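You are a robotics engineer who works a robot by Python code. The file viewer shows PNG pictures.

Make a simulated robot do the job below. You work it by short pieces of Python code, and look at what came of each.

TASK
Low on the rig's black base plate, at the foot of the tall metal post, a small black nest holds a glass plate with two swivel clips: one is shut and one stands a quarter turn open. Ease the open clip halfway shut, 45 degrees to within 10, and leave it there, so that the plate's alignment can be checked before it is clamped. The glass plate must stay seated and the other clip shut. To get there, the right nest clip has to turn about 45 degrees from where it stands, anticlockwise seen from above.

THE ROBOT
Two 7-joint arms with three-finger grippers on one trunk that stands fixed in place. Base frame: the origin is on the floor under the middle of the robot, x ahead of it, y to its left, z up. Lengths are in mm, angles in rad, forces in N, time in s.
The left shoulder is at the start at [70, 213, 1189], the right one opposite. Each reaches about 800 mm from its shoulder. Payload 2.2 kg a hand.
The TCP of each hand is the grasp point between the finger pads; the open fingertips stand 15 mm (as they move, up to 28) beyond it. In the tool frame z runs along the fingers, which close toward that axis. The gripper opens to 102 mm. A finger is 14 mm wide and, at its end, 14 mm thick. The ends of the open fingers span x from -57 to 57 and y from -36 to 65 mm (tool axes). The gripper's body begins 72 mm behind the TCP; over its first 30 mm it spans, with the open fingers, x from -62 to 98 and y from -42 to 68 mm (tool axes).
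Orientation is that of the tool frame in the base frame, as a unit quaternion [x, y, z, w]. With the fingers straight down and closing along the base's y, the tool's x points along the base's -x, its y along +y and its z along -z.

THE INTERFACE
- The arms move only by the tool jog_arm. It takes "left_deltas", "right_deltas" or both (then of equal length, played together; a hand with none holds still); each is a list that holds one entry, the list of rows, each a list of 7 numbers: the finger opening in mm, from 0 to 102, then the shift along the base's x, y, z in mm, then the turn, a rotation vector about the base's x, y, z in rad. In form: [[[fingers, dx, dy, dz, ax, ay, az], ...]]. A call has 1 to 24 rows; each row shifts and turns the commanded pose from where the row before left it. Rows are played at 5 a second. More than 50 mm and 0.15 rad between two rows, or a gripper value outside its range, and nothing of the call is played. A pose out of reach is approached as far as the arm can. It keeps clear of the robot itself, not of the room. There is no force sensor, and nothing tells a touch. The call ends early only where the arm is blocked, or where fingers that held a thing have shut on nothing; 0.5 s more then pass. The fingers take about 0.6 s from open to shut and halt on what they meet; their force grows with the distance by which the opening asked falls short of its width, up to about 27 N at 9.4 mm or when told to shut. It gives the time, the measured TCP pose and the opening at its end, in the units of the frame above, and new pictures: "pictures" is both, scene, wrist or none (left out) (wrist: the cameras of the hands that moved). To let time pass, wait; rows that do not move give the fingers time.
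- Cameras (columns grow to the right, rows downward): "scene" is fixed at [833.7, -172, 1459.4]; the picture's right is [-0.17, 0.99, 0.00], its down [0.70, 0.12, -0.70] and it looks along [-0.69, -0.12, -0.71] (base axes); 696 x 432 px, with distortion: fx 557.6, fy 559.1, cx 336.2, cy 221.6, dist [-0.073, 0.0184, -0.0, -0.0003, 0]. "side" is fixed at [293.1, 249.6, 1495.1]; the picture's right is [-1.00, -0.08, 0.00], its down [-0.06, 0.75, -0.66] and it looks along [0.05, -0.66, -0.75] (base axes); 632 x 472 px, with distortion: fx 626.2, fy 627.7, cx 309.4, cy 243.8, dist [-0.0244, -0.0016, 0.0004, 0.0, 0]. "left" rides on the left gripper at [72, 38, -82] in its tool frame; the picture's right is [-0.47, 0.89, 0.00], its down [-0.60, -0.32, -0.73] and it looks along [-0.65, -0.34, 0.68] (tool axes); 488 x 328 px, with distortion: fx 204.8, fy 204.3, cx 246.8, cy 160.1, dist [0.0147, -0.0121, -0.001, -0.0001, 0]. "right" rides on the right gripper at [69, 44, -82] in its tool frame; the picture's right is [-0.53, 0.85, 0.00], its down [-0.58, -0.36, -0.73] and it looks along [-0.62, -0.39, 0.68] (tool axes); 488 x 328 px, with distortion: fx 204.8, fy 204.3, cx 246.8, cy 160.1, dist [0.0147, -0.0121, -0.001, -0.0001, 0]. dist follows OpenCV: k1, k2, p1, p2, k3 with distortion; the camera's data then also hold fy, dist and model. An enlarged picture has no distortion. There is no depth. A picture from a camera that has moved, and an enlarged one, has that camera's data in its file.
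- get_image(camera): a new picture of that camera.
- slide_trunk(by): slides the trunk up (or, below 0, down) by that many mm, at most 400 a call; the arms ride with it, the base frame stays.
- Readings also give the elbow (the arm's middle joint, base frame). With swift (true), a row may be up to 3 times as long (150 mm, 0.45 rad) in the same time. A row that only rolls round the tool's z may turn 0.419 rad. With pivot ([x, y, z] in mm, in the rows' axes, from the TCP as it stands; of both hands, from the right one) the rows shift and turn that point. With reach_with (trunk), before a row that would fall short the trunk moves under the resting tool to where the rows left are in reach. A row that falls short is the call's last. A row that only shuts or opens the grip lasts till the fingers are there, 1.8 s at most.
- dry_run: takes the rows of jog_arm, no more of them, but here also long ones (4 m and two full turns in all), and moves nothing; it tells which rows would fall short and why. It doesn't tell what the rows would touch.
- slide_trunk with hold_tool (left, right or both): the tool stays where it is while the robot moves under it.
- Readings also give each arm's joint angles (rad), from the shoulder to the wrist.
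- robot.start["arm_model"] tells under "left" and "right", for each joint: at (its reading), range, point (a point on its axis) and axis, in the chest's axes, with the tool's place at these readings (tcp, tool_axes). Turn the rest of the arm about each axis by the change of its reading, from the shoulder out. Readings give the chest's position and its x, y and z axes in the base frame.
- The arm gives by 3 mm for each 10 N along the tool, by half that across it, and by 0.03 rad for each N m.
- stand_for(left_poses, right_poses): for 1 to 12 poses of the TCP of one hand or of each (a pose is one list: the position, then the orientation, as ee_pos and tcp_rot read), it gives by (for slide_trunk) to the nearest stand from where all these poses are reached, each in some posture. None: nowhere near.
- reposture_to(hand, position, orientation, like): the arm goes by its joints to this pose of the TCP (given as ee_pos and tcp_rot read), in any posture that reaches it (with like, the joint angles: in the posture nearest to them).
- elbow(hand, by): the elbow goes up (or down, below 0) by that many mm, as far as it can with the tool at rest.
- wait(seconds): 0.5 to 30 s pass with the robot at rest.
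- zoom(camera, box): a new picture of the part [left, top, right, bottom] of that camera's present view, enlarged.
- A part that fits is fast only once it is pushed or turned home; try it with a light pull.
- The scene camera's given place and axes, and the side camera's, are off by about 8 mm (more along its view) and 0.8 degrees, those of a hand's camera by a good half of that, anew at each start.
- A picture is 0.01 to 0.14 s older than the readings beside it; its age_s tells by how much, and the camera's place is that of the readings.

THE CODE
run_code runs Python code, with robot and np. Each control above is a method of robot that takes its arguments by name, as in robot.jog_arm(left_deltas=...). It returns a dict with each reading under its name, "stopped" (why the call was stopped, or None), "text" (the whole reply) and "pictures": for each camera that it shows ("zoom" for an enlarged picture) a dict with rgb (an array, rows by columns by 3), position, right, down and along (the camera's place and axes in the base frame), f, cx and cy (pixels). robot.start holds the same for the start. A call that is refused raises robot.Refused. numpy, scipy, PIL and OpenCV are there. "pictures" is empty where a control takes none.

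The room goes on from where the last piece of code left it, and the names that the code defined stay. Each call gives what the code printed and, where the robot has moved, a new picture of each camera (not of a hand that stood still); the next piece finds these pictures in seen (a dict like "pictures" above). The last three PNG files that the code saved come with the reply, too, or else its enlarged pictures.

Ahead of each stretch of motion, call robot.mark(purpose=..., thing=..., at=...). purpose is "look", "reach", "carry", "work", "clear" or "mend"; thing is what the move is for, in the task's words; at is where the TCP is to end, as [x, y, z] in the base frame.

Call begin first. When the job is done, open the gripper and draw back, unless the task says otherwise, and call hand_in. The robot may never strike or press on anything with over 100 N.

Request:
begin()

```text
The code runs in /workdir/runs/start0.
time_s: 0.0
left_ee_pos: [462.3, -51.9, 1018.7]
left_tcp_rot: [0.0, 1.0, 0.0, 0.0]
left_width: 99.9
left_joint angles: [1.604, 0.082, -1.466, 1.424, -1.553, 1.681, -1.798]
left_elbow: [370.3, 210.4, 1201.0]
right_ee_pos: [318.5, -490.2, 1023.0]
right_tcp_rot: [-0.001, 1.0, 0.0, 0.0]
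right_width: 99.6
right_joint angles: [0.274, 2.115, -0.569, 1.946, 2.0, -1.178, 0.059]
right_elbow: [56.9, -479.7, 1334.6]
trunk travel left (down, up): [-726.0, 214.0]
chest position: [1.0, -0.9, 1188.3]
chest axes: [[1.0, 0.0, 0.0], [0.0, 1.0, 0.0], [0.0, 0.0, 1.0]]
at 0 s; pictures: scene, right, left, side
```

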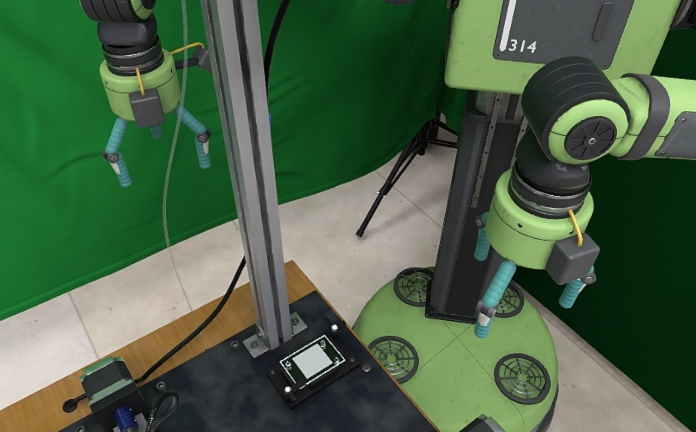

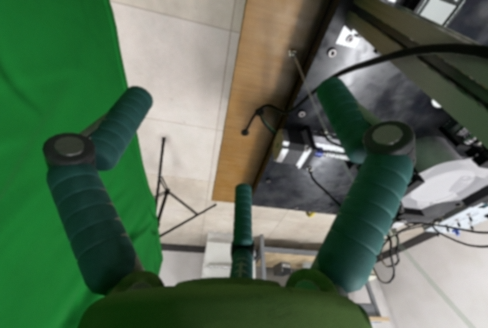

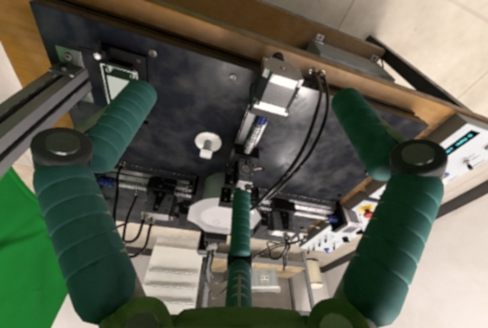

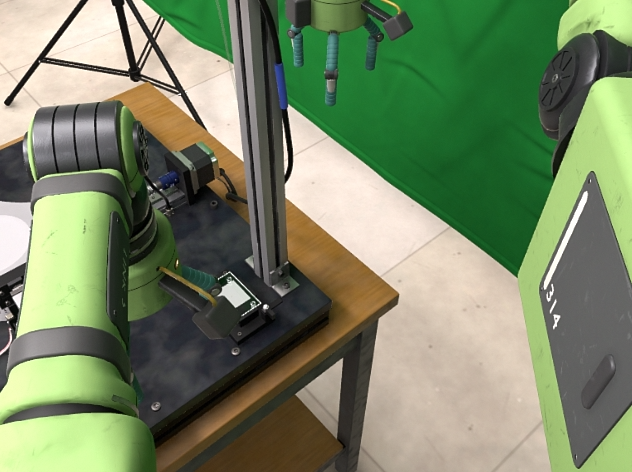

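```python
from PIL import Image
import cv2
def save(p,name): Image.fromarray(np.asarray(p['rgb']).astype(np.uint8)).save(name)
z1=robot.zoom(camera='scene',box=[255,305,375,415])
z2=robot.zoom(camera='side',box=[195,255,305,355])
z3=robot.zoom(camera='left',box=[70,30,170,120])
for i,z in enumerate([z1,z2,z3]):
    p=z['pictures']['zoom']; print({k:(v if k!='rgb' else v.shape) for k,v in p.items()}); print(z['text'])
print(robot.start['arm_model'])
print({k:{kk:vv for kk,vv in v.items() if kk!='rgb'} for k,v in robot.start['pictures'].items()})
```

```text
{'position': array([ 833.7, -172. , 1459.4]), 'right': array([-0.1685,  0.9857,  0.    ]), 'down': array([ 0.7007,  0.1198, -0.7034]), 'along': array([-0.6933, -0.1185, -0.7108]), 'f': 2171.8, 'cx': 431.1, 'cy': -324.7, 'age_s': 0.033, 'rgb': (434, 696, 3)}
3.89 times; it has an f, cx and cy of its own
{'position': array([ 293.1,  249.6, 1495.1]), 'right': array([-0.9967, -0.0814,  0.    ]), 'down': array([-0.061 ,  0.7472, -0.6618]), 'along': array([ 0.0538, -0.6596, -0.7497]), 'f': 2959.5, 'cx': 597.1, 'cy': -52.8, 'age_s': 0.042, 'rgb': (472, 632, 3)}
4.73 times; it has an f, cx and cy of its own
{'position': array([ 388.2,  -15.4, 1101.4]), 'right': array([ 4.649e-01,  8.854e-01, -6.000e-04]), 'down': array([ 0.6038, -0.3165,  0.7316]), 'along': array([ 0.6476, -0.3404, -0.6817]), 'f': 744.4, 'cx': 703.3, 'cy': 472.2, 'age_s': 0.05, 'rgb': (327, 488, 3)}
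3.63 times; it has an f, cx and cy of its own
{'left': {'at': [1.60448, 0.08273, -1.4666, 1.42419, -1.55317, 1.68162, -1.79751], 'range': [[-1.15192, 2.96706], [-0.40143, 2.56563], [-2.56563, 2.56563], [0.03491, 2.51327], [-2.86234, 2.86234], [-2.00713, 2.00713], [-3.00197, 3.00197]], 'point': [[70.0, 146.2, 0.0], [70.0, 213.3, 0.0], [160.1, 220.7, 3.0], [372.7, 209.7, 13.2], [420.5, 129.9, 23.5], [462.8, -53.4, 44.4], [462.8, -53.4, -10.6]], 'axis': [[0.0, -1.0, 0.0], [-0.0336, 0.0, 0.9994], [-0.996, -0.0826, -0.0335], [0.042, -0.1037, -0.9937], [-0.2233, 0.9685, -0.1105], [0.9744, 0.2247, 0.0], [0.0, 0.0, 1.0]], 'slides': [False, False, False, False, False, False, False], 'tcp': [462.8, -53.4, -169.1], 'tool_axes': [[-1.0, 0.0001, 0.0], [0.0001, 1.0, 0.0], [0.0, 0.0, -1.0]]}, 'right': {'at': [0.27402, 2.11464, -0.5688, 1.94622, 2.00015, -1.1774, 0.05882], 'range': [[-1.15192, 2.96706], [-0.40143, 2.56563], [-2.56563, 2.56563], [0.03491, 2.51327], [-2.86234, 2.86234], [-2.00713, 2.00713], [-3.00197, 3.00197]], 'point': [[70.0, -146.2, 0.0], [70.0, -213.3, 0.0], [57.3, -290.7, 45.1], [54.7, -479.4, 144.0], [142.9, -500.3, 120.9], [317.5, -490.0, 48.4], [317.5, -490.0, -6.6]], 'axis': [[0.0, -1.0, 0.0], [-0.9627, 0.0, -0.2706], [-0.14, -0.8557, 0.4981], [0.3235, 0.436, 0.8398], [0.922, 0.0544, -0.3833], [0.0589, -0.9983, -0.0001], [0.0, 0.0001, -1.0]], 'slides': [False, False, False, False, False, False, False], 'tcp': [317.5, -490.0, -165.1], 'tool_axes': [[-1.0, -0.0001, 0.0], [-0.0001, 1.0, 0.0001], [0.0, 0.0001, -1.0]]}}
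{'scene': {'position': array([ 833.7, -172. , 1459.4]), 'right': array([-0.1685,  0.9857,  0.    ]), 'down': array([ 0.7007,  0.1198, -0.7034]), 'along': array([-0.6933, -0.1185, -0.7108]), 'f': 557.6, 'cx': 336.2, 'cy': 221.6, 'fy': 559.1, 'dist': array([-0.073 ,  0.0184, -0.    , -0.0003,  0.    ]), 'model': 'radial', 'age_s': 0.033}, 'right': {'position': array([ 248.2, -445.7, 1104.7]), 'right': array([0.5349, 0.845 , 0.0009]), 'down': array([ 0.5761, -0.3655,  0.7312]), 'along': array([ 0.618 , -0.3905, -0.6823]), 'f': 204.8, 'cx': 246.8, 'cy': 160.1, 'fy': 204.3, 'dist': array([ 0.0147, -0.0121, -0.001 , -0.0001,  0.    ]), 'model': 'radial', 'age_s': 0.039}, 'left': {'position': array([ 388.2,  -15.4, 1101.4]), 'right': array([ 4.649e-01,  8.854e-01, -6.000e-04]), 'down': array([ 0.6038, -0.3165,  0.7316]), 'along': array([ 0.6476, -0.3404, -0.6817]), 'f': 204.8, 'cx': 246.8, 'cy': 160.1, 'fy': 204.3, 'dist': array([ 0.0147, -0.0121, -0.001 , -0.0001,  0.    ]), 'model': 'radial', 'age_s': 0.05}, 'side': {'position': array([ 293.1,  249.6, 1495.1]), 'right': array([-0.9967, -0.0814,  0.    ]), 'down': array([-0.061 ,  0.7472, -0.6618]), 'along': array([ 0.0538, -0.6596, -0.7497]), 'f': 626.2, 'cx': 309.4, 'cy': 243.8, 'fy': 627.7, 'dist': array([-0.0244, -0.0016,  0.0004,  0.    ,  0.    ]), 'model': 'radial', 'age_s': 0.042}}
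at 0 s; pictures: 002_zoom.png, 003_zoom.png, 004_zoom.png
```

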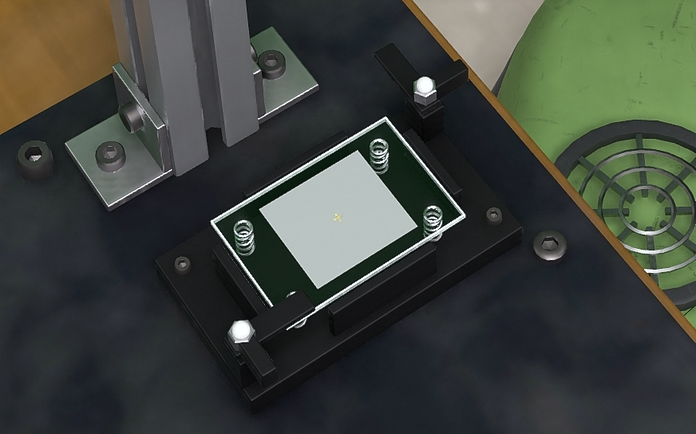

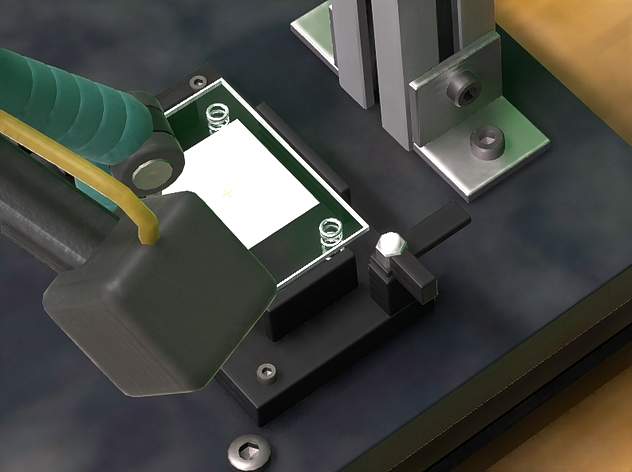

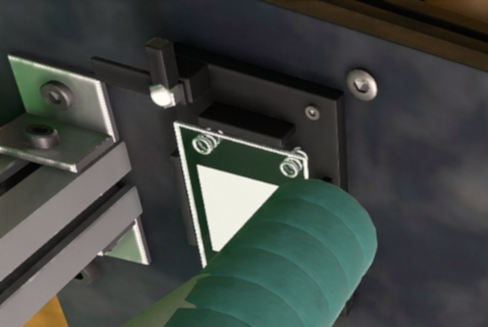

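```python
def enh(p,g=0.5):
    a=np.asarray(p['rgb']).astype(float)/255
    return (a**g*255).astype(np.uint8)
Z={}
Z['sc1']=robot.zoom(camera='scene',box=[305,308,365,346])['pictures']['zoom']
Z['sc2']=robot.zoom(camera='scene',box=[262,372,322,410])['pictures']['zoom']
Z['si1']=robot.zoom(camera='side',box=[240,288,296,330])['pictures']['zoom']
for k,p in Z.items():
    Image.fromarray(enh(p)).save(k+'.png'); print(k,{a:(v if a!='rgb' else v.shape) for a,v in p.items() if a in('f','cx','cy','rgb')})
```

```text
sc1 {'f': 6328.7, 'cx': 361.6, 'cy': -979.5, 'rgb': (434, 696, 3)}
sc2 {'f': 6230.0, 'cx': 846.0, 'cy': -1684.7, 'rgb': (434, 696, 3)}
si1 {'f': 7044.1, 'cx': 781.8, 'cy': -495.9, 'rgb': (472, 632, 3)}
at 0 s; pictures: sc1.png, sc2.png, si1.png
```

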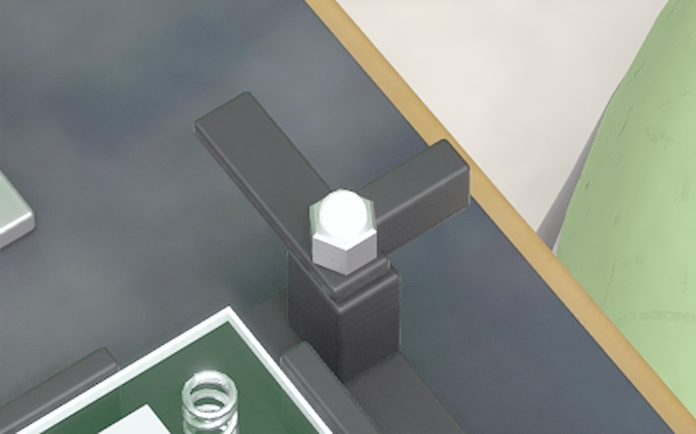

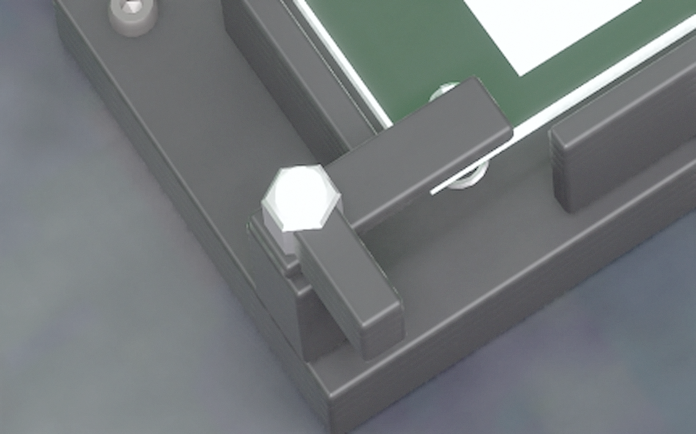

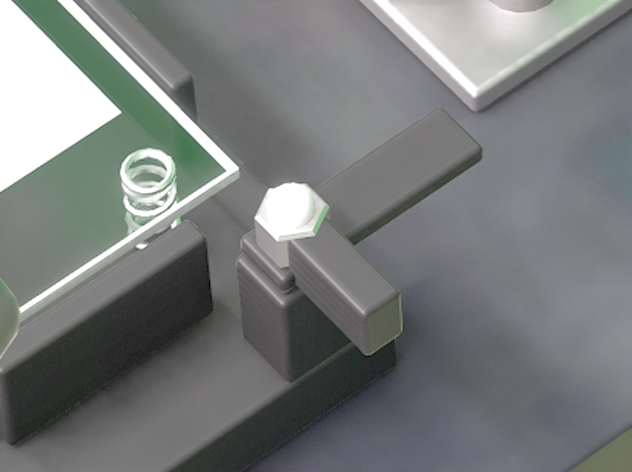

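```python
A=z1['pictures']['zoom'];B=z2['pictures']['zoom'];C=z3['pictures']['zoom']
def ray(p,u,v):
    if 'dist' in p:
        K=np.array([[p['f'],0,p['cx']],[0,p['fy'],p['cy']],[0,0,1]])
        x,y=cv2.undistortPoints(np.array([[[u,v]]],float),K,np.array(p['dist']))[0,0]
    else: x,y=(u-p['cx'])/p['f'],(v-p['cy'])/p['f']
    d=np.array(p['along'])+x*np.array(p['right'])+y*np.array(p['down'])
    return np.array(p['position']),d/np.linalg.norm(d)
def tri(*obs):
    M=np.zeros((3,3));b=np.zeros(3);rs=[ray(*o) for o in obs]
    for o,d in rs:
        P=np.eye(3)-np.outer(d,d);M+=P;b+=P@o
    X=np.linalg.solve(M,b)
    return X.round(1),[round(float(np.linalg.norm(np.cross(X-o,d))),1) for o,d in rs]
def onz(p,u,v,z):
    o,d=ray(p,u,v);return o+d*(z-o[2])/d[2]
def proj(p,X):
    d=np.array(X)-p['position'];c=np.array([d@p['right'],d@p['down'],d@p['along']])
    if 'dist' in p:
        K=np.array([[p['f'],0,p['cx']],[0,p['fy'],p['cy']],[0,0,1]])
        return cv2.projectPoints(c[None],np.zeros(3),np.zeros(3),K,np.array(p['dist']))[0][0,0]
    return np.array([p['cx']+p['f']*c[0]/c[2],p['cy']+p['f']*c[1]/c[2]])
pts={'nut':[(425,85),(391,243),(162,97)],
'glass_c1':[(387,118),(369,229),(175,122)],
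'nestscrew':[(494,214),(267,372),(312,113)],
'bigscrew':[(550,245),(250,452),(362,85)],
'nestscrew2':[(182,263),(198,81),None],
'glass_c2':[(211,219),(221,78),None],
'bracket screw':[(272,59),(487,137),(55,96)],
'bracket corner':[(319,86),(467,195),(102,79)],
'tongue tip':[(382,47),(462,210),(92,62)],
'tab tip':[(464,62),(429,285),(157,44)],
'cross':[(337,217),(228,193),None]}
for k,v in pts.items():
    obs=[(p,*uv) for p,uv in zip([A,B,C],v) if uv]
    print(k,tri(*obs[:2]), tri(*obs) if len(obs)>2 else '')
```

```text
nut (array([ 393. , -248.8,  794.9]), [1.2, 1.2]) (array([ 392.1, -249.9,  796.9]), [1.1, 3.4, 4.4])
glass_c1 (array([ 401.8, -261.3,  783.5]), [1.2, 1.2]) (array([ 400.9, -262.5,  785.9]), [1.3, 3.6, 4.7])
nestscrew (array([ 426.5, -217.9,  770.3]), [1.3, 1.3]) (array([ 425.7, -219.3,  771.7]), [0.8, 3.4, 4.1])
bigscrew (array([ 429.2, -197. ,  759.7]), [1.1, 1.1]) (array([ 428.4, -198.4,  760.7]), [0.7, 3.0, 3.6])
nestscrew2 (array([ 464.8, -323. ,  771. ]), [1.4, 1.4]) 
glass_c2 (array([ 454.4, -313.8,  785.3]), [1.7, 1.7]) 
bracket screw (array([ 372.5, -311.6,  766.5]), [1.3, 1.3]) (array([ 371.3, -312.4,  768.5]), [1.2, 3.4, 4.3])
bracket corner (array([ 377.1, -292.8,  760.4]), [0.9, 0.9]) (array([ 376. , -293.7,  762.1]), [1.3, 2.8, 4.0])
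tongue tip (array([ 374.6, -268. ,  787.5]), [1.5, 1.5]) (array([ 372.7, -269. ,  788.6]), [1.2, 3.9, 4.8])
tab tip (array([ 380.3, -236.3,  793.7]), [1.6, 1.6]) (array([ 379.2, -237.1,  794.7]), [0.5, 3.3, 3.4])
cross (array([ 445.3, -270.9,  784.2]), [1.5, 1.5])
at 0 s; pictures: none, as the robot has not moved
```

```python
a=Z['sc1'];b=Z['si1'];c=Z['sc2']
P={'dome':[(343,211),(291,205)],
'tongueA':[(247,92),(482,149)],'tongueB':[(195,123),(441,106)],
'tabtopA':[(444,139),(400,291)],'tabtopB':[(469,166),(365,318)],'tabbotB':[(469,205),(366,356)],
'glass':[(229,307),(239,168)],'pillar top':[(399,272),(291,300)],'pillar bot':[(399,349),(291,381)],'pillar top2':[(341,310),(238,258)]}
R={}
for k,v in P.items():
    R[k]=tri((a,*v[0]),(b,*v[1]));print(k,R[k])
print('post',tri((A,258,131),(B,412,148)),tri((A,227,150),(B,381,122)))
for uv in [(177,177),(208,160),(227,150),(258,131)]: print(onz(A,*uv,759).round(1))
q1=robot.zoom(camera='scene',box=[120,0,420,250])['pictures']['zoom']
q2=robot.zoom(camera='side',box=[180,0,440,220])['pictures']['zoom']
q3=robot.zoom(camera='scene',box=[440,190,620,350])['pictures']['zoom']
```

```text
dome (array([ 393. , -248.9,  795.5]), [1.3, 1.3])
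tongueA (array([ 371.7, -265.1,  787.2]), [1.2, 1.2])
tongueB (array([ 377.6, -270.8,  787.5]), [1.0, 1.0])
tabtopA (array([ 378.7, -238.6,  793.4]), [1.0, 1.0])
tabtopB (array([ 382.3, -234.6,  793.3]), [1.3, 1.3])
tabbotB (array([ 382.6, -234.6,  785.2]), [1.2, 1.2])
glass (array([ 401.8, -261.9,  784.3]), [1.2, 1.2])
pillar top (array([ 393. , -242.1,  784.5]), [0.8, 0.8])
pillar bot (array([ 393.7, -241.7,  767.8]), [1.0, 1.0])
pillar top2 (array([ 400.1, -248. ,  784.6]), [1.1, 1.1])
post (array([ 397.2, -312.7,  755.7]), [0.4, 0.4]) (array([ 408. , -321.8,  756.5]), [0.7, 0.7])
[ 423.3 -337.3  759. ]
[ 414.3 -327.8  759. ]
[ 408.9 -321.8  759. ]
[ 398.9 -312.3  759. ]
at 0 s; pictures: 008_zoom.png, 009_zoom.png, 010_zoom.png
```

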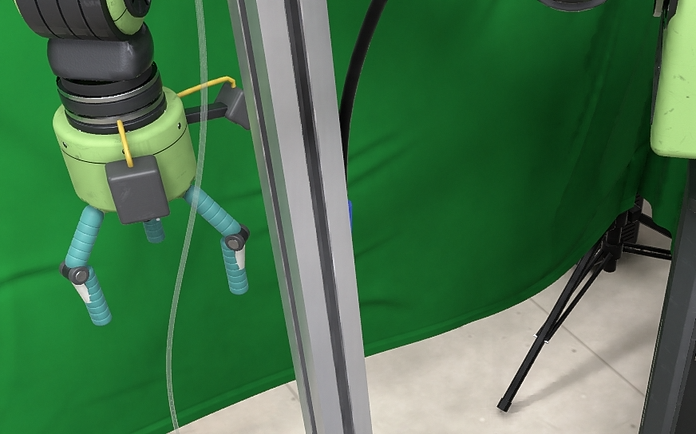

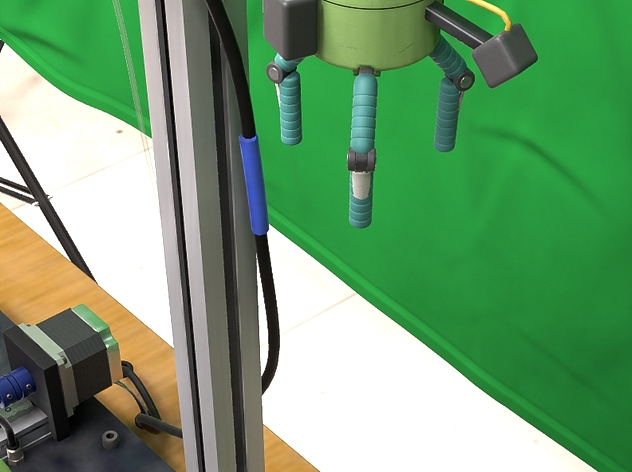

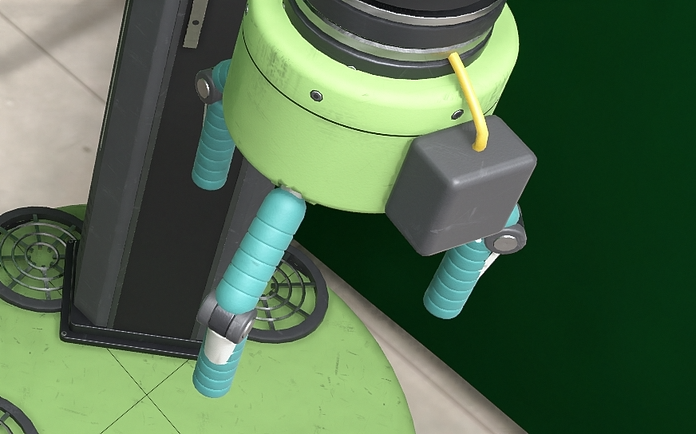

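```python
from scipy.spatial.transform import Rotation as Rot
def u(d): d=np.radians(d);return np.array([np.cos(d),np.sin(d),0])
p0=np.array(robot.start['left_ee_pos'])
hover=np.array([396,-221,842.])
def smooth_rows(d,rv,n,w):
    t=np.linspace(0,1,n+1);s=3*t**2-2*t**3;ds=np.diff(s)
    ws=w if hasattr(w,'__len__') else [w]*n
    return [[float(ws[i]),*map(float,np.array(d)*ds[i]),*map(float,np.array(rv)*ds[i])] for i in range(n)]
n=11
rows=smooth_rows(hover-p0,[0,0,np.radians(40)],n,np.clip(np.linspace(88,-35,n),0,100))
print(np.round(rows,2))
r=robot.dry_run(left_deltas=[rows+[[0,0,0,-30,0,0,0],[0,-12,-10,0,0,0,0.2]]]);print(r['text'])
# check fixed cameras against known fingertips
for hand,pp in(('left',q3),('right',q1),('right',q2)):
    pos=np.array(robot.start[hand+'_ee_pos']);Rm=Rot.from_quat(robot.start[hand+'_tcp_rot']).as_matrix()
    print(hand,[proj(pp,pos+Rm@(57*u(az)+[0,0,10])).round(0) for az in(90,210,330)])
```

```text
[[ 8.800e+01 -1.540e+00 -3.940e+00 -4.120e+00  0.000e+00  0.000e+00
   2.000e-02]
 [ 7.570e+01 -4.230e+00 -1.080e+01 -1.128e+01  0.000e+00  0.000e+00
   4.000e-02]
 [ 6.340e+01 -6.330e+00 -1.614e+01 -1.686e+01  0.000e+00  0.000e+00
   7.000e-02]
 [ 5.110e+01 -7.820e+00 -1.995e+01 -2.084e+01  0.000e+00  0.000e+00
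   8.000e-02]
 [ 3.880e+01 -8.720e+00 -2.223e+01 -2.323e+01  0.000e+00  0.000e+00
   9.000e-02]
 [ 2.650e+01 -9.020e+00 -2.300e+01 -2.403e+01  0.000e+00  0.000e+00
   9.000e-02]
 [ 1.420e+01 -8.720e+00 -2.223e+01 -2.323e+01  0.000e+00  0.000e+00
   9.000e-02]
 [ 1.900e+00 -7.820e+00 -1.995e+01 -2.084e+01  0.000e+00  0.000e+00
   8.000e-02]
 [ 0.000e+00 -6.330e+00 -1.614e+01 -1.686e+01  0.000e+00  0.000e+00
   7.000e-02]
 [ 0.000e+00 -4.230e+00 -1.080e+01 -1.128e+01  0.000e+00  0.000e+00
   4.000e-02]
 [ 0.000e+00 -1.540e+00 -3.940e+00 -4.120e+00  0.000e+00  0.000e+00
   2.000e-02]]
left hand would fall short: row 9, 10, 11, 12, 13 (row 9: the arm would meet the robot's body; short by 14.0 mm and 0.035 rad; no clear posture reaches the last pose from here; it does with the tool turned by [-0.157, -0.209, 0.0] rad about the base axes; with reach_with the robot looks for a place from which the rows are in reach)
left [array([455., 293.]), array([226., 371.]), array([221., 167.])]
right [array([234., 280.]), array([ 96., 310.]), array([151., 229.])]
right [array([365., 206.]), array([296., 124.]), array([448., 131.])]
at 0 s; pictures: scene, side
```

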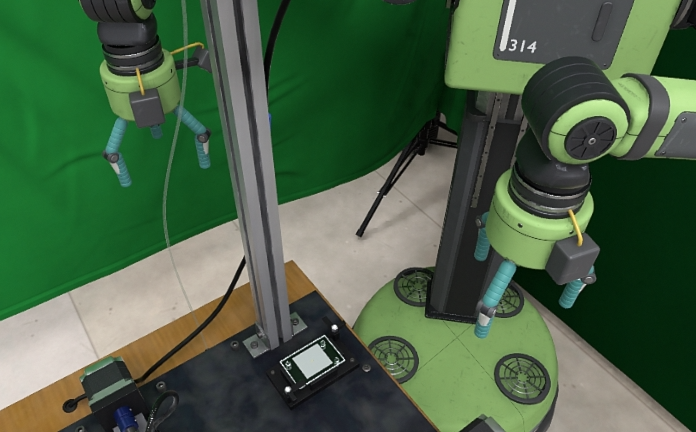

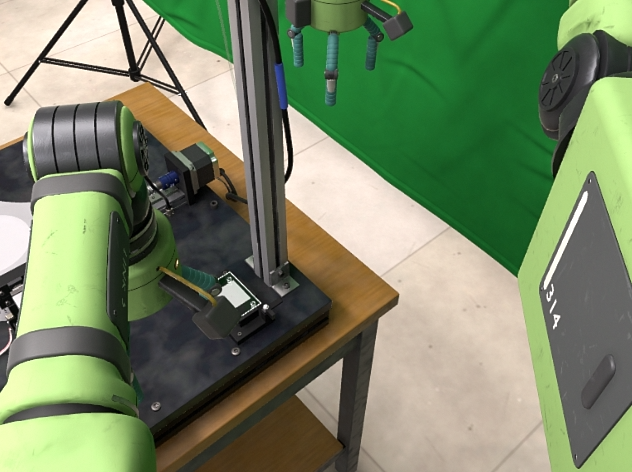

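```python
np.set_printoptions(suppress=True,precision=3)
R0=Rot.from_quat(robot.start['left_tcp_rot'])
piv=np.array([393,-249,790.])
for tx,ty in[(-12,0),(-16,0),(-20,0),(-25,0),(-15,-8),(-20,-8),(-20,8)]:
    Rd=Rot.from_rotvec(np.radians([tx,ty,0]))*Rot.from_rotvec([0,0,np.radians(40)])
    Rt=Rd*R0
    tip=Rt.apply([7,-4,21])  # centre of the leading finger's end
    hv=piv+[0,21,30]-tip
    rows=smooth_rows(hv-p0,Rd.as_rotvec(),n,np.clip(np.linspace(88,-35,n),0,100))
    r=robot.dry_run(left_deltas=[rows+[[0,0,0,-33,0,0,0],[0,-18,-18,0,0,0,0.]]]);print(tx,ty,hv,r['text'])
```

```text
-12 0 [ 395.791 -216.235  838.969] left hand would fall short: row 13 (row 13: the arm would meet the robot's body; short by 3.0 mm and 0.0 rad; another posture of the arm reaches the last pose; with reach_with the robot looks for a place from which the rows are in reach)
-16 0 [ 395.791 -214.941  838.102] every row is in reach
-20 0 [ 395.791 -213.71   837.147] every row is in reach
-25 0 [ 395.791 -212.27   835.836] every row is in reach
-15 -8 [ 393.012 -215.225  838.515] every row is in reach
-20 -8 [ 393.083 -213.666  837.335] every row is in reach
-20 8 [ 398.446 -213.8    836.574] every row is in reach
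at 0 s; pictures: scene, side
```

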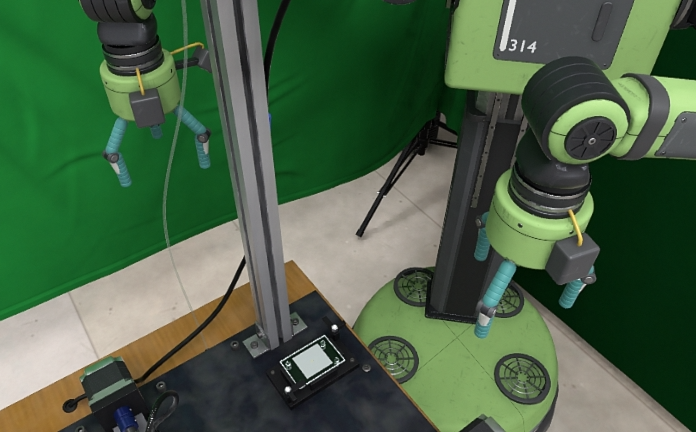

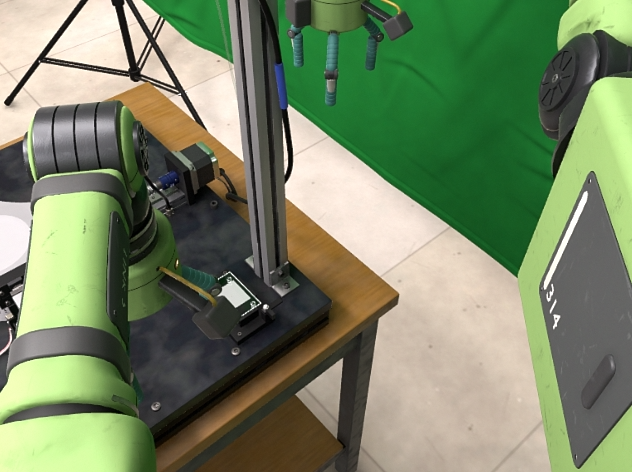

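```python
Rd=Rot.from_rotvec(np.radians([-20,0,0]))*Rot.from_rotvec([0,0,np.radians(40)])
Rt=Rd*R0
hv=piv+[1,26,34]-Rt.apply([7,-4,21])
rows=smooth_rows(hv-p0,Rd.as_rotvec(),n,np.clip(np.linspace(88,-35,n),0,100))
robot.mark(purpose='reach',thing='open (right) nest clip',at=hv.tolist())
r1=robot.jog_arm(left_deltas=[rows],pictures='none');print(hv,r1['text'])
```

```text
[ 396.791 -208.71   841.147] time_s: 2.8
left_ee_pos: [397.9, -210.8, 841.4]
left_tcp_rot: [-0.335, 0.926, -0.164, -0.06]
left_width: 0.1
left_joint angles: [1.185, -0.173, -1.613, 1.26, -1.897, 1.134, -1.0]
left_elbow: [341.1, 134.0, 1078.7]
right_ee_pos: [318.5, -490.3, 1023.0]
right_tcp_rot: [-0.001, 1.0, 0.0, 0.0]
right_width: 99.6
right_joint angles: [0.274, 2.115, -0.569, 1.946, 2.0, -1.178, 0.059]
right_elbow: [56.9, -479.7, 1334.6]
left joints allow a turn about the tool's z of: [1.92, -4.014]
trunk travel left (down, up): [-726.0, 214.0]
chest position: [1.1, -1.0, 1188.3]
chest axes: [[1.0, 0.0, -0.0001], [0.0, 1.0, 0.0001], [0.0001, -0.0001, 1.0]]
at 3 s; pictures: scene, left, side
```

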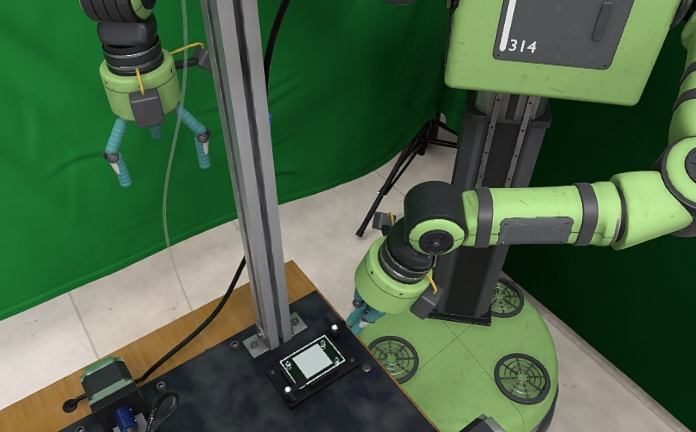

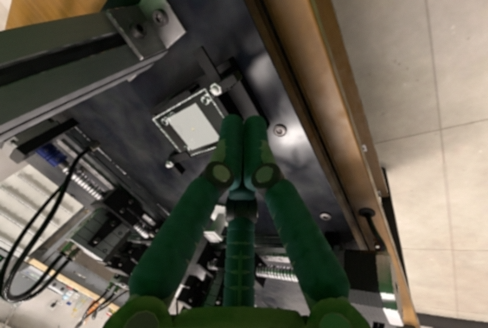

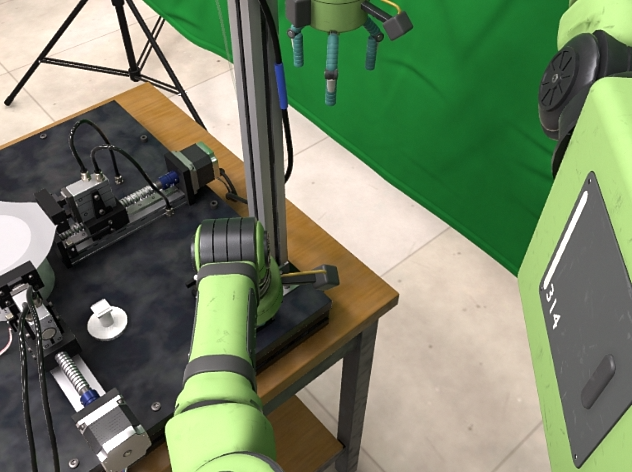

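```python
h1=robot.zoom(camera='left',box=[165,45,300,140])['pictures']['zoom']
s1=robot.zoom(camera='scene',box=[300,290,400,352])['pictures']['zoom']
h1b=robot.zoom(camera='left',box=[110,0,330,190])['pictures']['zoom']
def sv(p,name,k=2,g=0.55):
    Image.fromarray(cv2.resize(enh(p,g),None,fx=k,fy=k,interpolation=cv2.INTER_CUBIC)).save(name)
sv(h1,'h1.png');sv(s1,'s1.png');sv(h1b,'h1b.png')
for p in(h1,s1,h1b):print({k:v for k,v in p.items() if k!='rgb'})
```

```text
{'position': array([ 317.3, -200.1,  923.8]), 'right': array([-0.21 ,  0.919, -0.334]), 'down': array([0.667, 0.385, 0.638]), 'along': array([ 0.715, -0.089, -0.694]), 'f': 707.9, 'cx': 293.2, 'cy': 396.8, 'age_s': 0.046}
{'position': array([ 833.7, -172. , 1459.4]), 'right': array([-0.169,  0.986,  0.   ]), 'down': array([ 0.701,  0.12 , -0.703]), 'along': array([-0.693, -0.118, -0.711]), 'f': 3862.1, 'cx': 251.7, 'cy': -472.1, 'age_s': 0.029}
{'position': array([ 317.3, -200.1,  923.8]), 'right': array([-0.21 ,  0.919, -0.334]), 'down': array([0.667, 0.385, 0.638]), 'along': array([ 0.715, -0.089, -0.694]), 'f': 353.6, 'cx': 289.9, 'cy': 275.6, 'age_s': 0.046}
at 3 s; pictures: h1.png, s1.png, h1b.png
```

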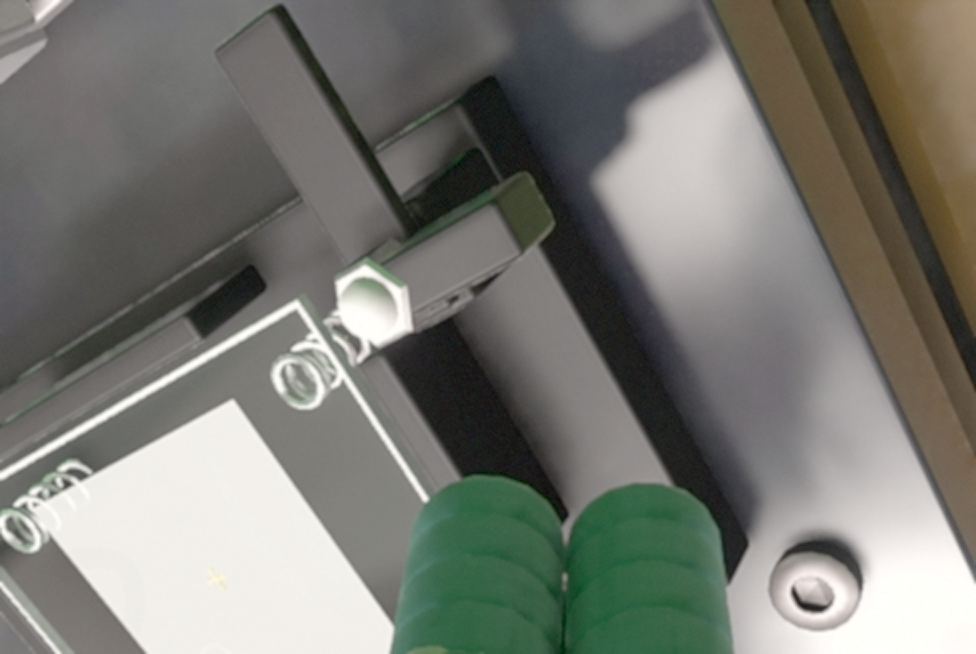

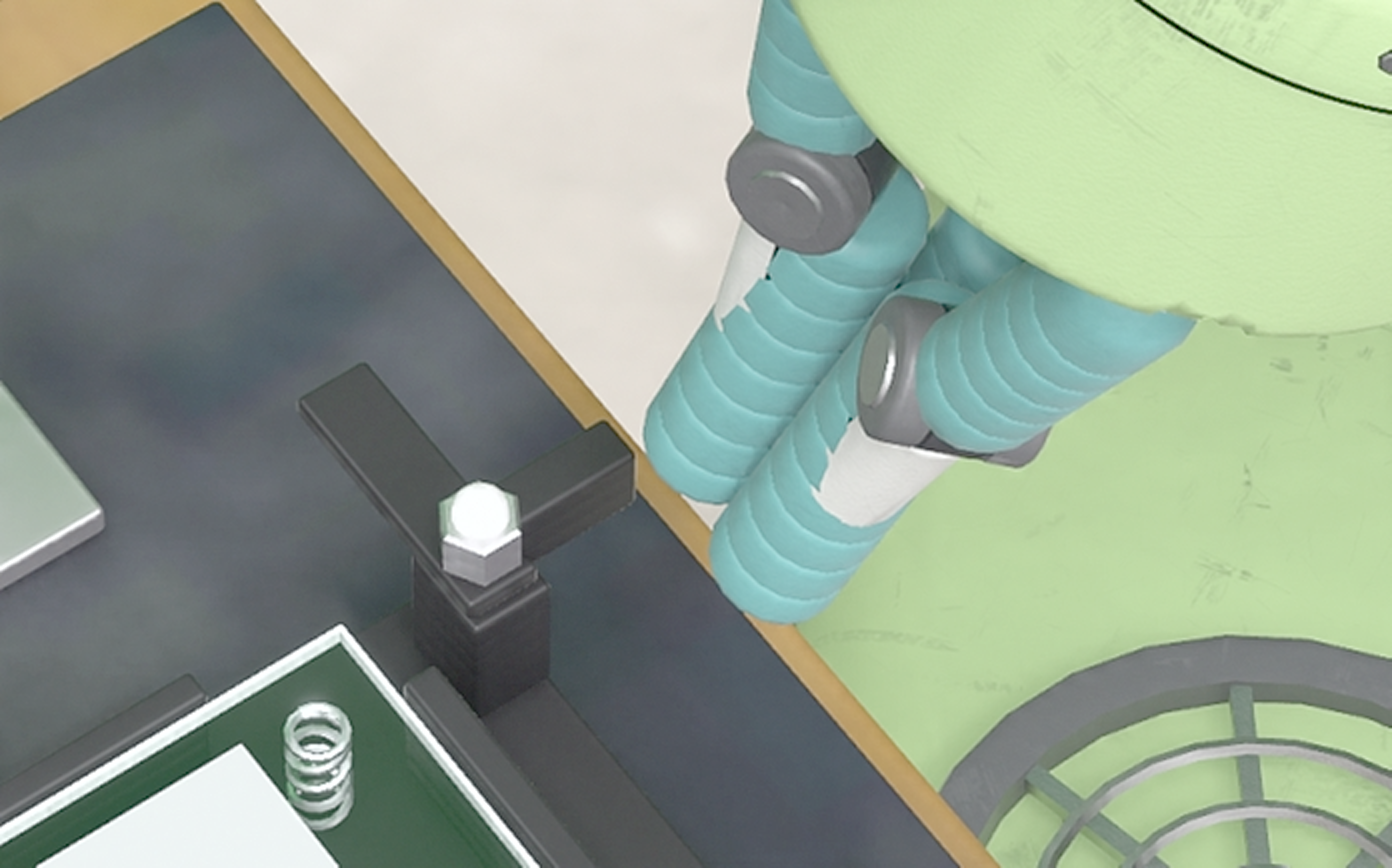

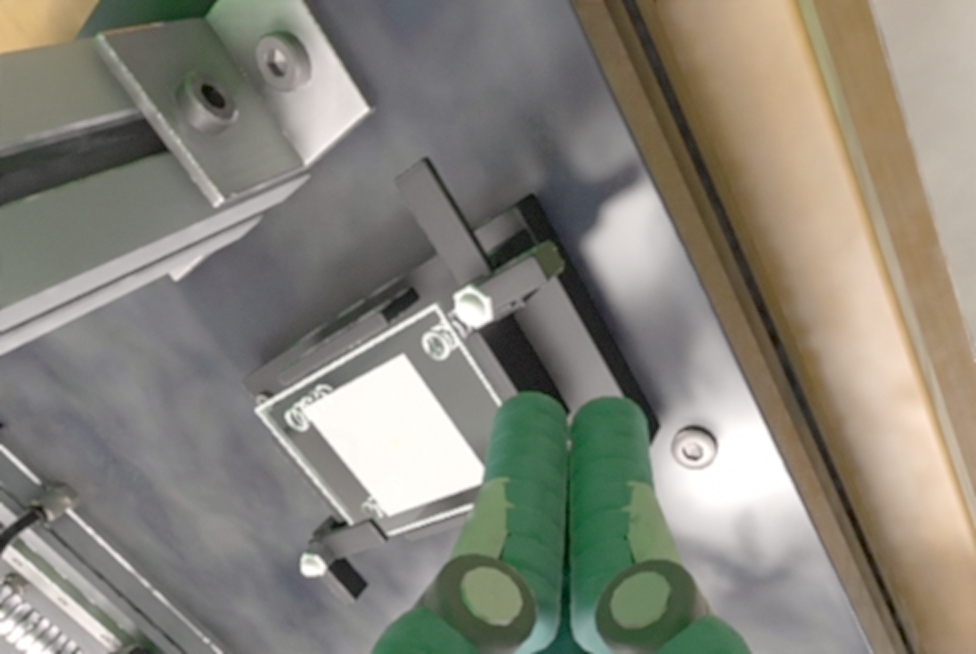

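```python
P2={'dome':[(481,511),(367,310)],'tongueA':[(363,363),(270,10)],'tongueB':[(298,402),(217,52)],
'tabtopA':[(605,420),(494,200)],'tabtopB':[(634,453),(523,252)],'tabbotB':[(634,500),(555,226)],'glass':[(341,625),(300,298)],'white':[(241,744),(234,399)]}
R2={}
for k,v in P2.items():
    R2[k]=tri((s1,v[0][0]/2,v[0][1]/2),(h1,v[1][0]/2,v[1][1]/2));print(k,R2[k],R.get(k))
print('bigscrew',tri((A,550,245),(h1,815/2,592/2)),'cross',tri((A,337,217),(h1,217/2,579/2)))
pos=np.array(r1['left_ee_pos']);Rm=Rot.from_quat(r1['left_tcp_rot'])
X=tri((s1,704/2,442/2),(h1,490/2,545/2));print('finger',X,Rm.inv().apply(X[0]-pos))
def overlay(p,name,pos,Rm,rad=7.5,zs=(10,15,20,25),k=2,extra=()):
    im=cv2.resize(enh(p,.55),None,fx=k,fy=k,interpolation=cv2.INTER_CUBIC)
    cols=[(255,0,0),(255,255,0),(0,0,255),(255,0,255)]
    for az in(90,210,330):
        for z,cl in zip(zs,cols):
            pts=[proj(p,pos+Rm.apply(rad*u(az)+7*u(t)+[0,0,z]))*k for t in range(0,360,10)]
            cv2.polylines(im,[np.int32(np.round(pts))],True,cl,1)
    for e in extra:
        cv2.polylines(im,[np.int32(np.round([proj(p,x)*k for x in e]))],True,(0,255,0),1)
    Image.fromarray(im).save(name)
overlay(h1,'h1o.png',pos,Rm);overlay(s1,'s1o.png',pos,Rm)
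```

```text
dome (array([ 393.3, -251.2,  798.2]), [1.8, 1.8]) (array([ 393. , -248.9,  795.5]), [1.3, 1.3])
tongueA (array([ 371.6, -267.6,  790.2]), [2.1, 2.1]) (array([ 371.7, -265.1,  787.2]), [1.2, 1.2])
tongueB (array([ 377.4, -273.3,  790. ]), [2.0, 2.0]) (array([ 377.6, -270.8,  787.5]), [1.0, 1.0])
tabtopA (array([ 378.6, -240.7,  795.6]), [1.7, 1.7]) (array([ 378.7, -238.6,  793.4]), [1.0, 1.0])
tabtopB (array([ 382.4, -237. ,  795.9]), [1.5, 1.5]) (array([ 382.3, -234.6,  793.3]), [1.3, 1.3])
tabbotB (array([ 382.6, -236.7,  787.7]), [1.4, 1.4]) (array([ 382.6, -234.6,  785.2]), [1.2, 1.2])
glass (array([ 401.8, -264.2,  787. ]), [1.7, 1.7]) (array([ 401.8, -261.9,  784.3]), [1.2, 1.2])
white (array([ 417.7, -271.5,  787.7]), [1.8, 1.8]) None
bigscrew (array([ 429.9, -198.5,  762.5]), [0.7, 0.7]) cross (array([ 446. , -272.9,  788.4]), [1.5, 1.5])
finger (array([ 397.4, -227.6,  821.3]), [1.2, 1.2]) [ 6.033 -6.511 24.652]
at 3 s; pictures: h1o.png, s1o.png
```

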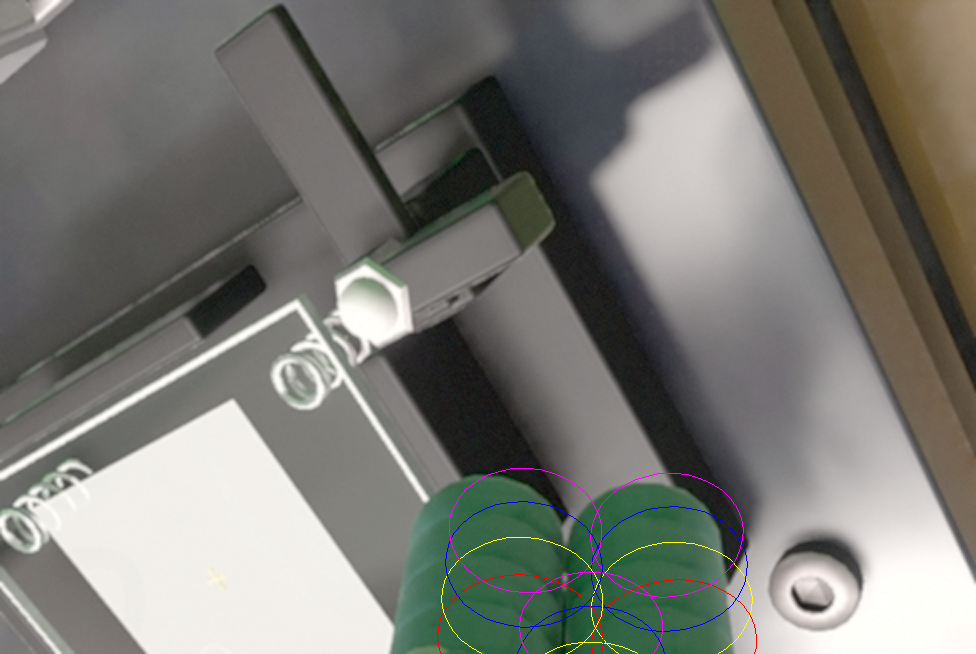

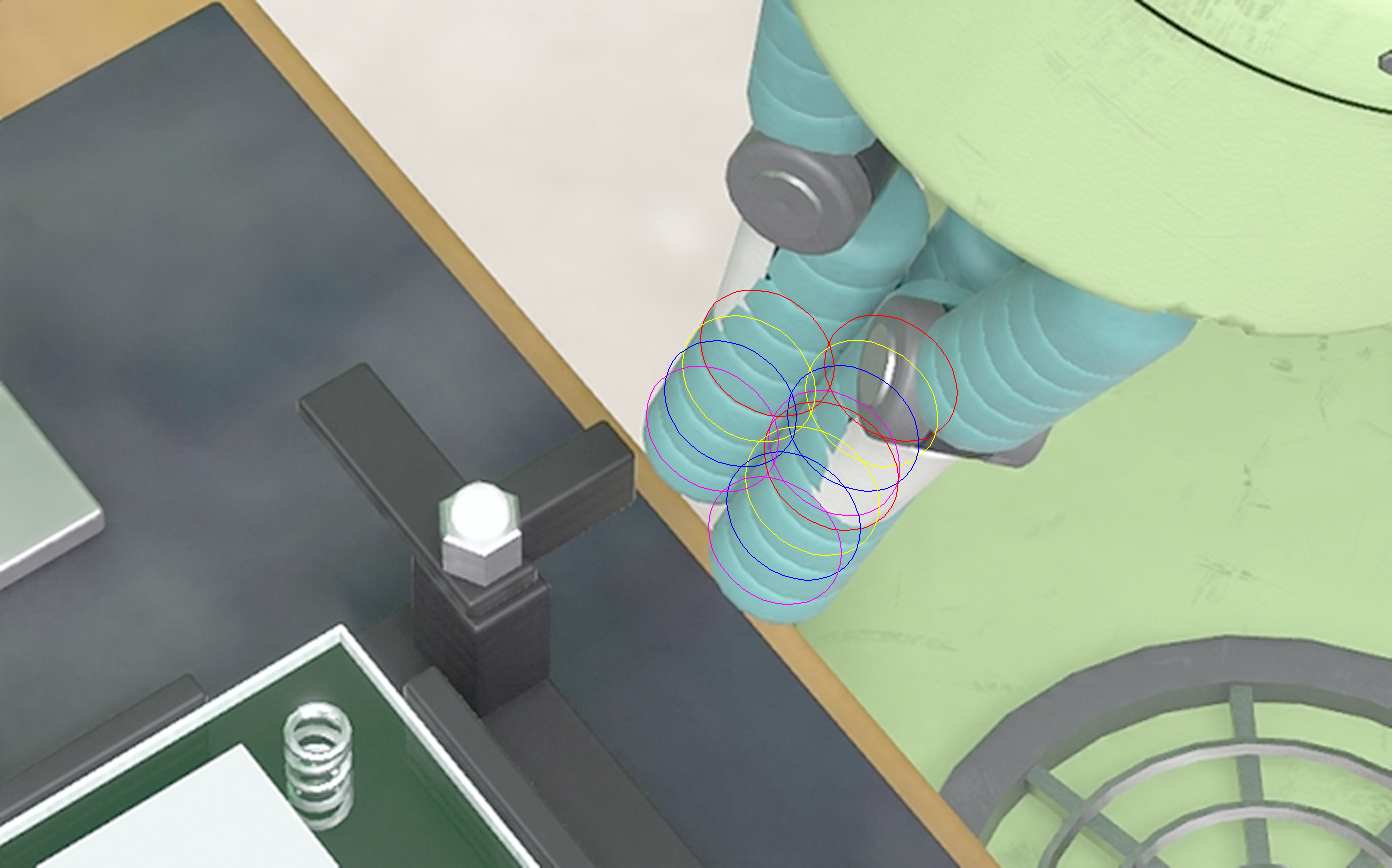

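```python
def corr(p,du,dv):  # shifts as tangents
    q=dict(p);q['cx']=p['cx']+du*p['f'];q['cy']=p['cy']+dv*p['f'];return q
ch=lambda p:corr(p,-15/707.9,1/707.9)
cs=lambda p:corr(p,-1/3862,8/3862)
R3={}
for k,v in P2.items():
    R3[k]=tri((cs(s1),v[0][0]/2,v[0][1]/2),(ch(h1),v[1][0]/2,v[1][1]/2));print(k,R3[k])
dome=R3['dome'][0]
tt=(R3['tongueA'][0]+R3['tongueB'][0])/2-dome;tb=(R3['tabtopA'][0]+R3['tabtopB'][0])/2-dome
for t in(tt,tb):print(t,np.hypot(*t[:2]),np.degrees(np.arctan2(t[1],t[0]))%360)
for az in(330,90,210):print(az,pos+Rm.apply(7.5*u(az)+[0,0,25])-dome)
def clipmodel(ang):
    a=u(ang);nn=u(ang+90)
    tab=[dome+a*x+nn*y+[0,0,-2.4] for x,y in[(0,-2.8),(17.8,-2.8),(17.8,2.8),(0,2.8)]]
    tg=[dome+nn*x+a*y+[0,0,-8.1] for x,y in[(-4,-4.1),(27,-4.1),(27,4.1),(-4,4.1)]]
    return [tab,tg]
overlay(ch(h1),'h1o.png',pos,Rm,zs=(25,),extra=clipmodel(136));overlay(cs(s1),'s1o.png',pos,Rm,zs=(25,),extra=clipmodel(136))
```

```text
dome (array([ 391.8, -249.8,  797.9]), [0.2, 0.2])
tongueA (array([ 370.2, -266.3,  789.9]), [0.5, 0.5])
tongueB (array([ 376. , -272. ,  789.6]), [0.4, 0.4])
tabtopA (array([ 377.2, -239.3,  795.7]), [0.1, 0.1])
tabtopB (array([ 381. , -235.6,  796. ]), [0.0, 0.0])
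tabbotB (array([ 381.2, -235.3,  787.8]), [0.2, 0.2])
glass (array([ 400.3, -262.7,  786.5]), [0.0, 0.0])
white (array([ 416.2, -269.9,  787. ]), [0.1, 0.1])
[-18.7  -19.35  -8.15] 26.909338527730448 225.97867633691797
[-12.7   12.35  -2.05] 17.71475373805688 135.80048774626295
330 [ 3.478 23.796 22.448]
90 [ 1.269 35.817 18.048]
210 [13.46  31.598 19.577]
at 3 s; pictures: h1o.png, s1o.png
```

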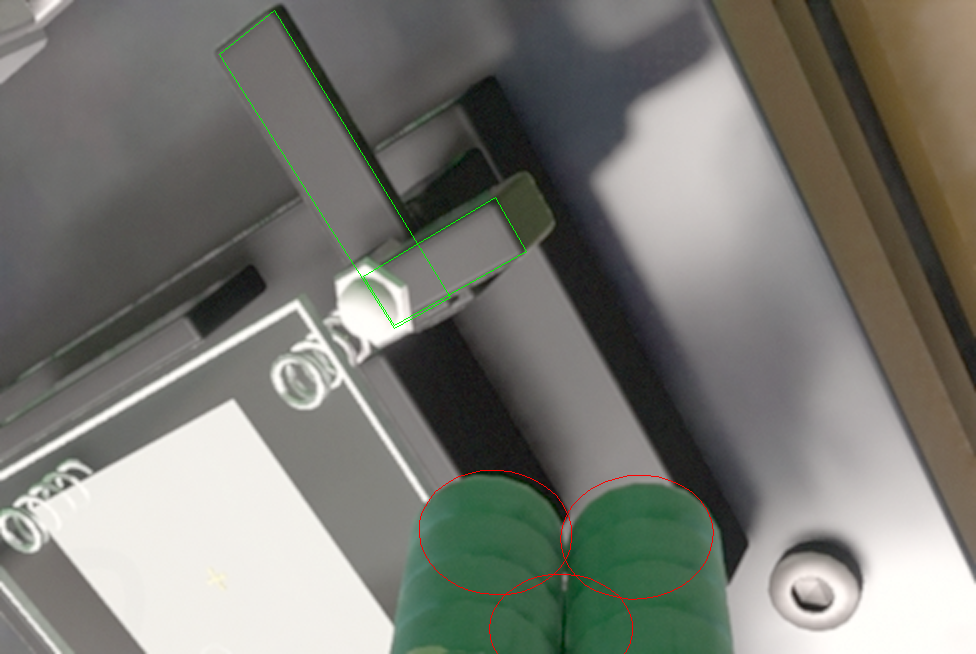

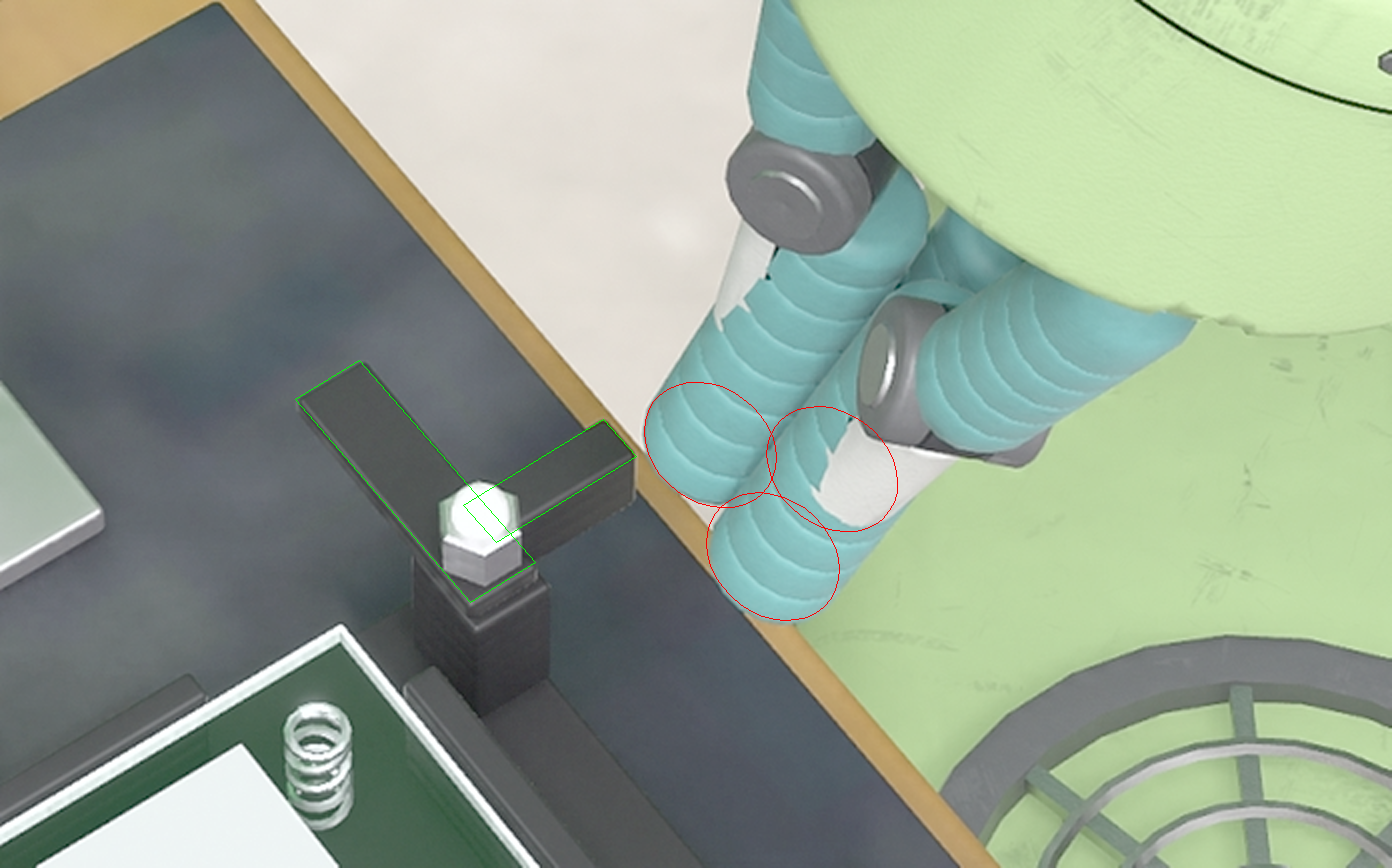

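```python
lead=7.5*u(330)+[0,0,25]
def leadpos(r): return np.array(r['left_ee_pos'])+Rot.from_quat(r['left_tcp_rot']).apply(lead)
tgt=dome+13.5*u(136)+13*u(46)+[0,0,-9]
d=tgt-leadpos(r1);print(d)
robot.mark(purpose='reach',thing='open (right) nest clip',at=(np.array(r1['left_ee_pos'])+d).tolist())
r2=robot.jog_arm(left_deltas=[smooth_rows(d,[0,0,0],5,0)]);print(r2['text'],leadpos(r2)-dome,tgt-dome)
def look(r,ang,tag):
    h=robot.zoom(camera='left',box=[165,45,300,140])['pictures']['zoom']
    s=robot.zoom(camera='scene',box=[295,300,385,356])['pictures']['zoom']
    pos=np.array(r['left_ee_pos']);Rm=Rot.from_quat(r['left_tcp_rot'])
    overlay(ch(h),f'h{tag}.png',pos,Rm,zs=(25,),extra=clipmodel(ang));overlay(cs(s),f's{tag}.png',pos,Rm,zs=(25,),extra=clipmodel(ang))
    return h,s
h2,s2=look(r2,136,'2')
```

```text
[ -4.159  -5.066 -31.448]
time_s: 4.2
left_ee_pos: [393.9, -215.7, 809.9]
left_tcp_rot: [-0.335, 0.926, -0.163, -0.06]
left_width: 0.1
left_joint angles: [1.131, -0.201, -1.651, 1.189, -1.925, 1.08, -1.028]
left_elbow: [332.3, 124.3, 1062.8]
right_ee_pos: [318.5, -490.2, 1023.0]
right_tcp_rot: [-0.001, 1.0, 0.0, 0.0]
right_width: 99.6
right_joint angles: [0.274, 2.115, -0.569, 1.946, 2.0, -1.178, 0.059]
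right_elbow: [56.9, -479.7, 1334.6]
left joints allow a turn about the tool's z of: [1.92, -3.491]
trunk travel left (down, up): [-726.0, 214.0]
chest position: [1.0, -0.9, 1188.3]
chest axes: [[1.0, 0.0, 0.0], [0.0, 1.0, 0.0], [0.0, 0.0, 1.0]] [-0.538 18.935 -9.079] [-0.681 18.729 -9.   ]
at 4 s; pictures: scene, left, side, h2.png, s2.png
```

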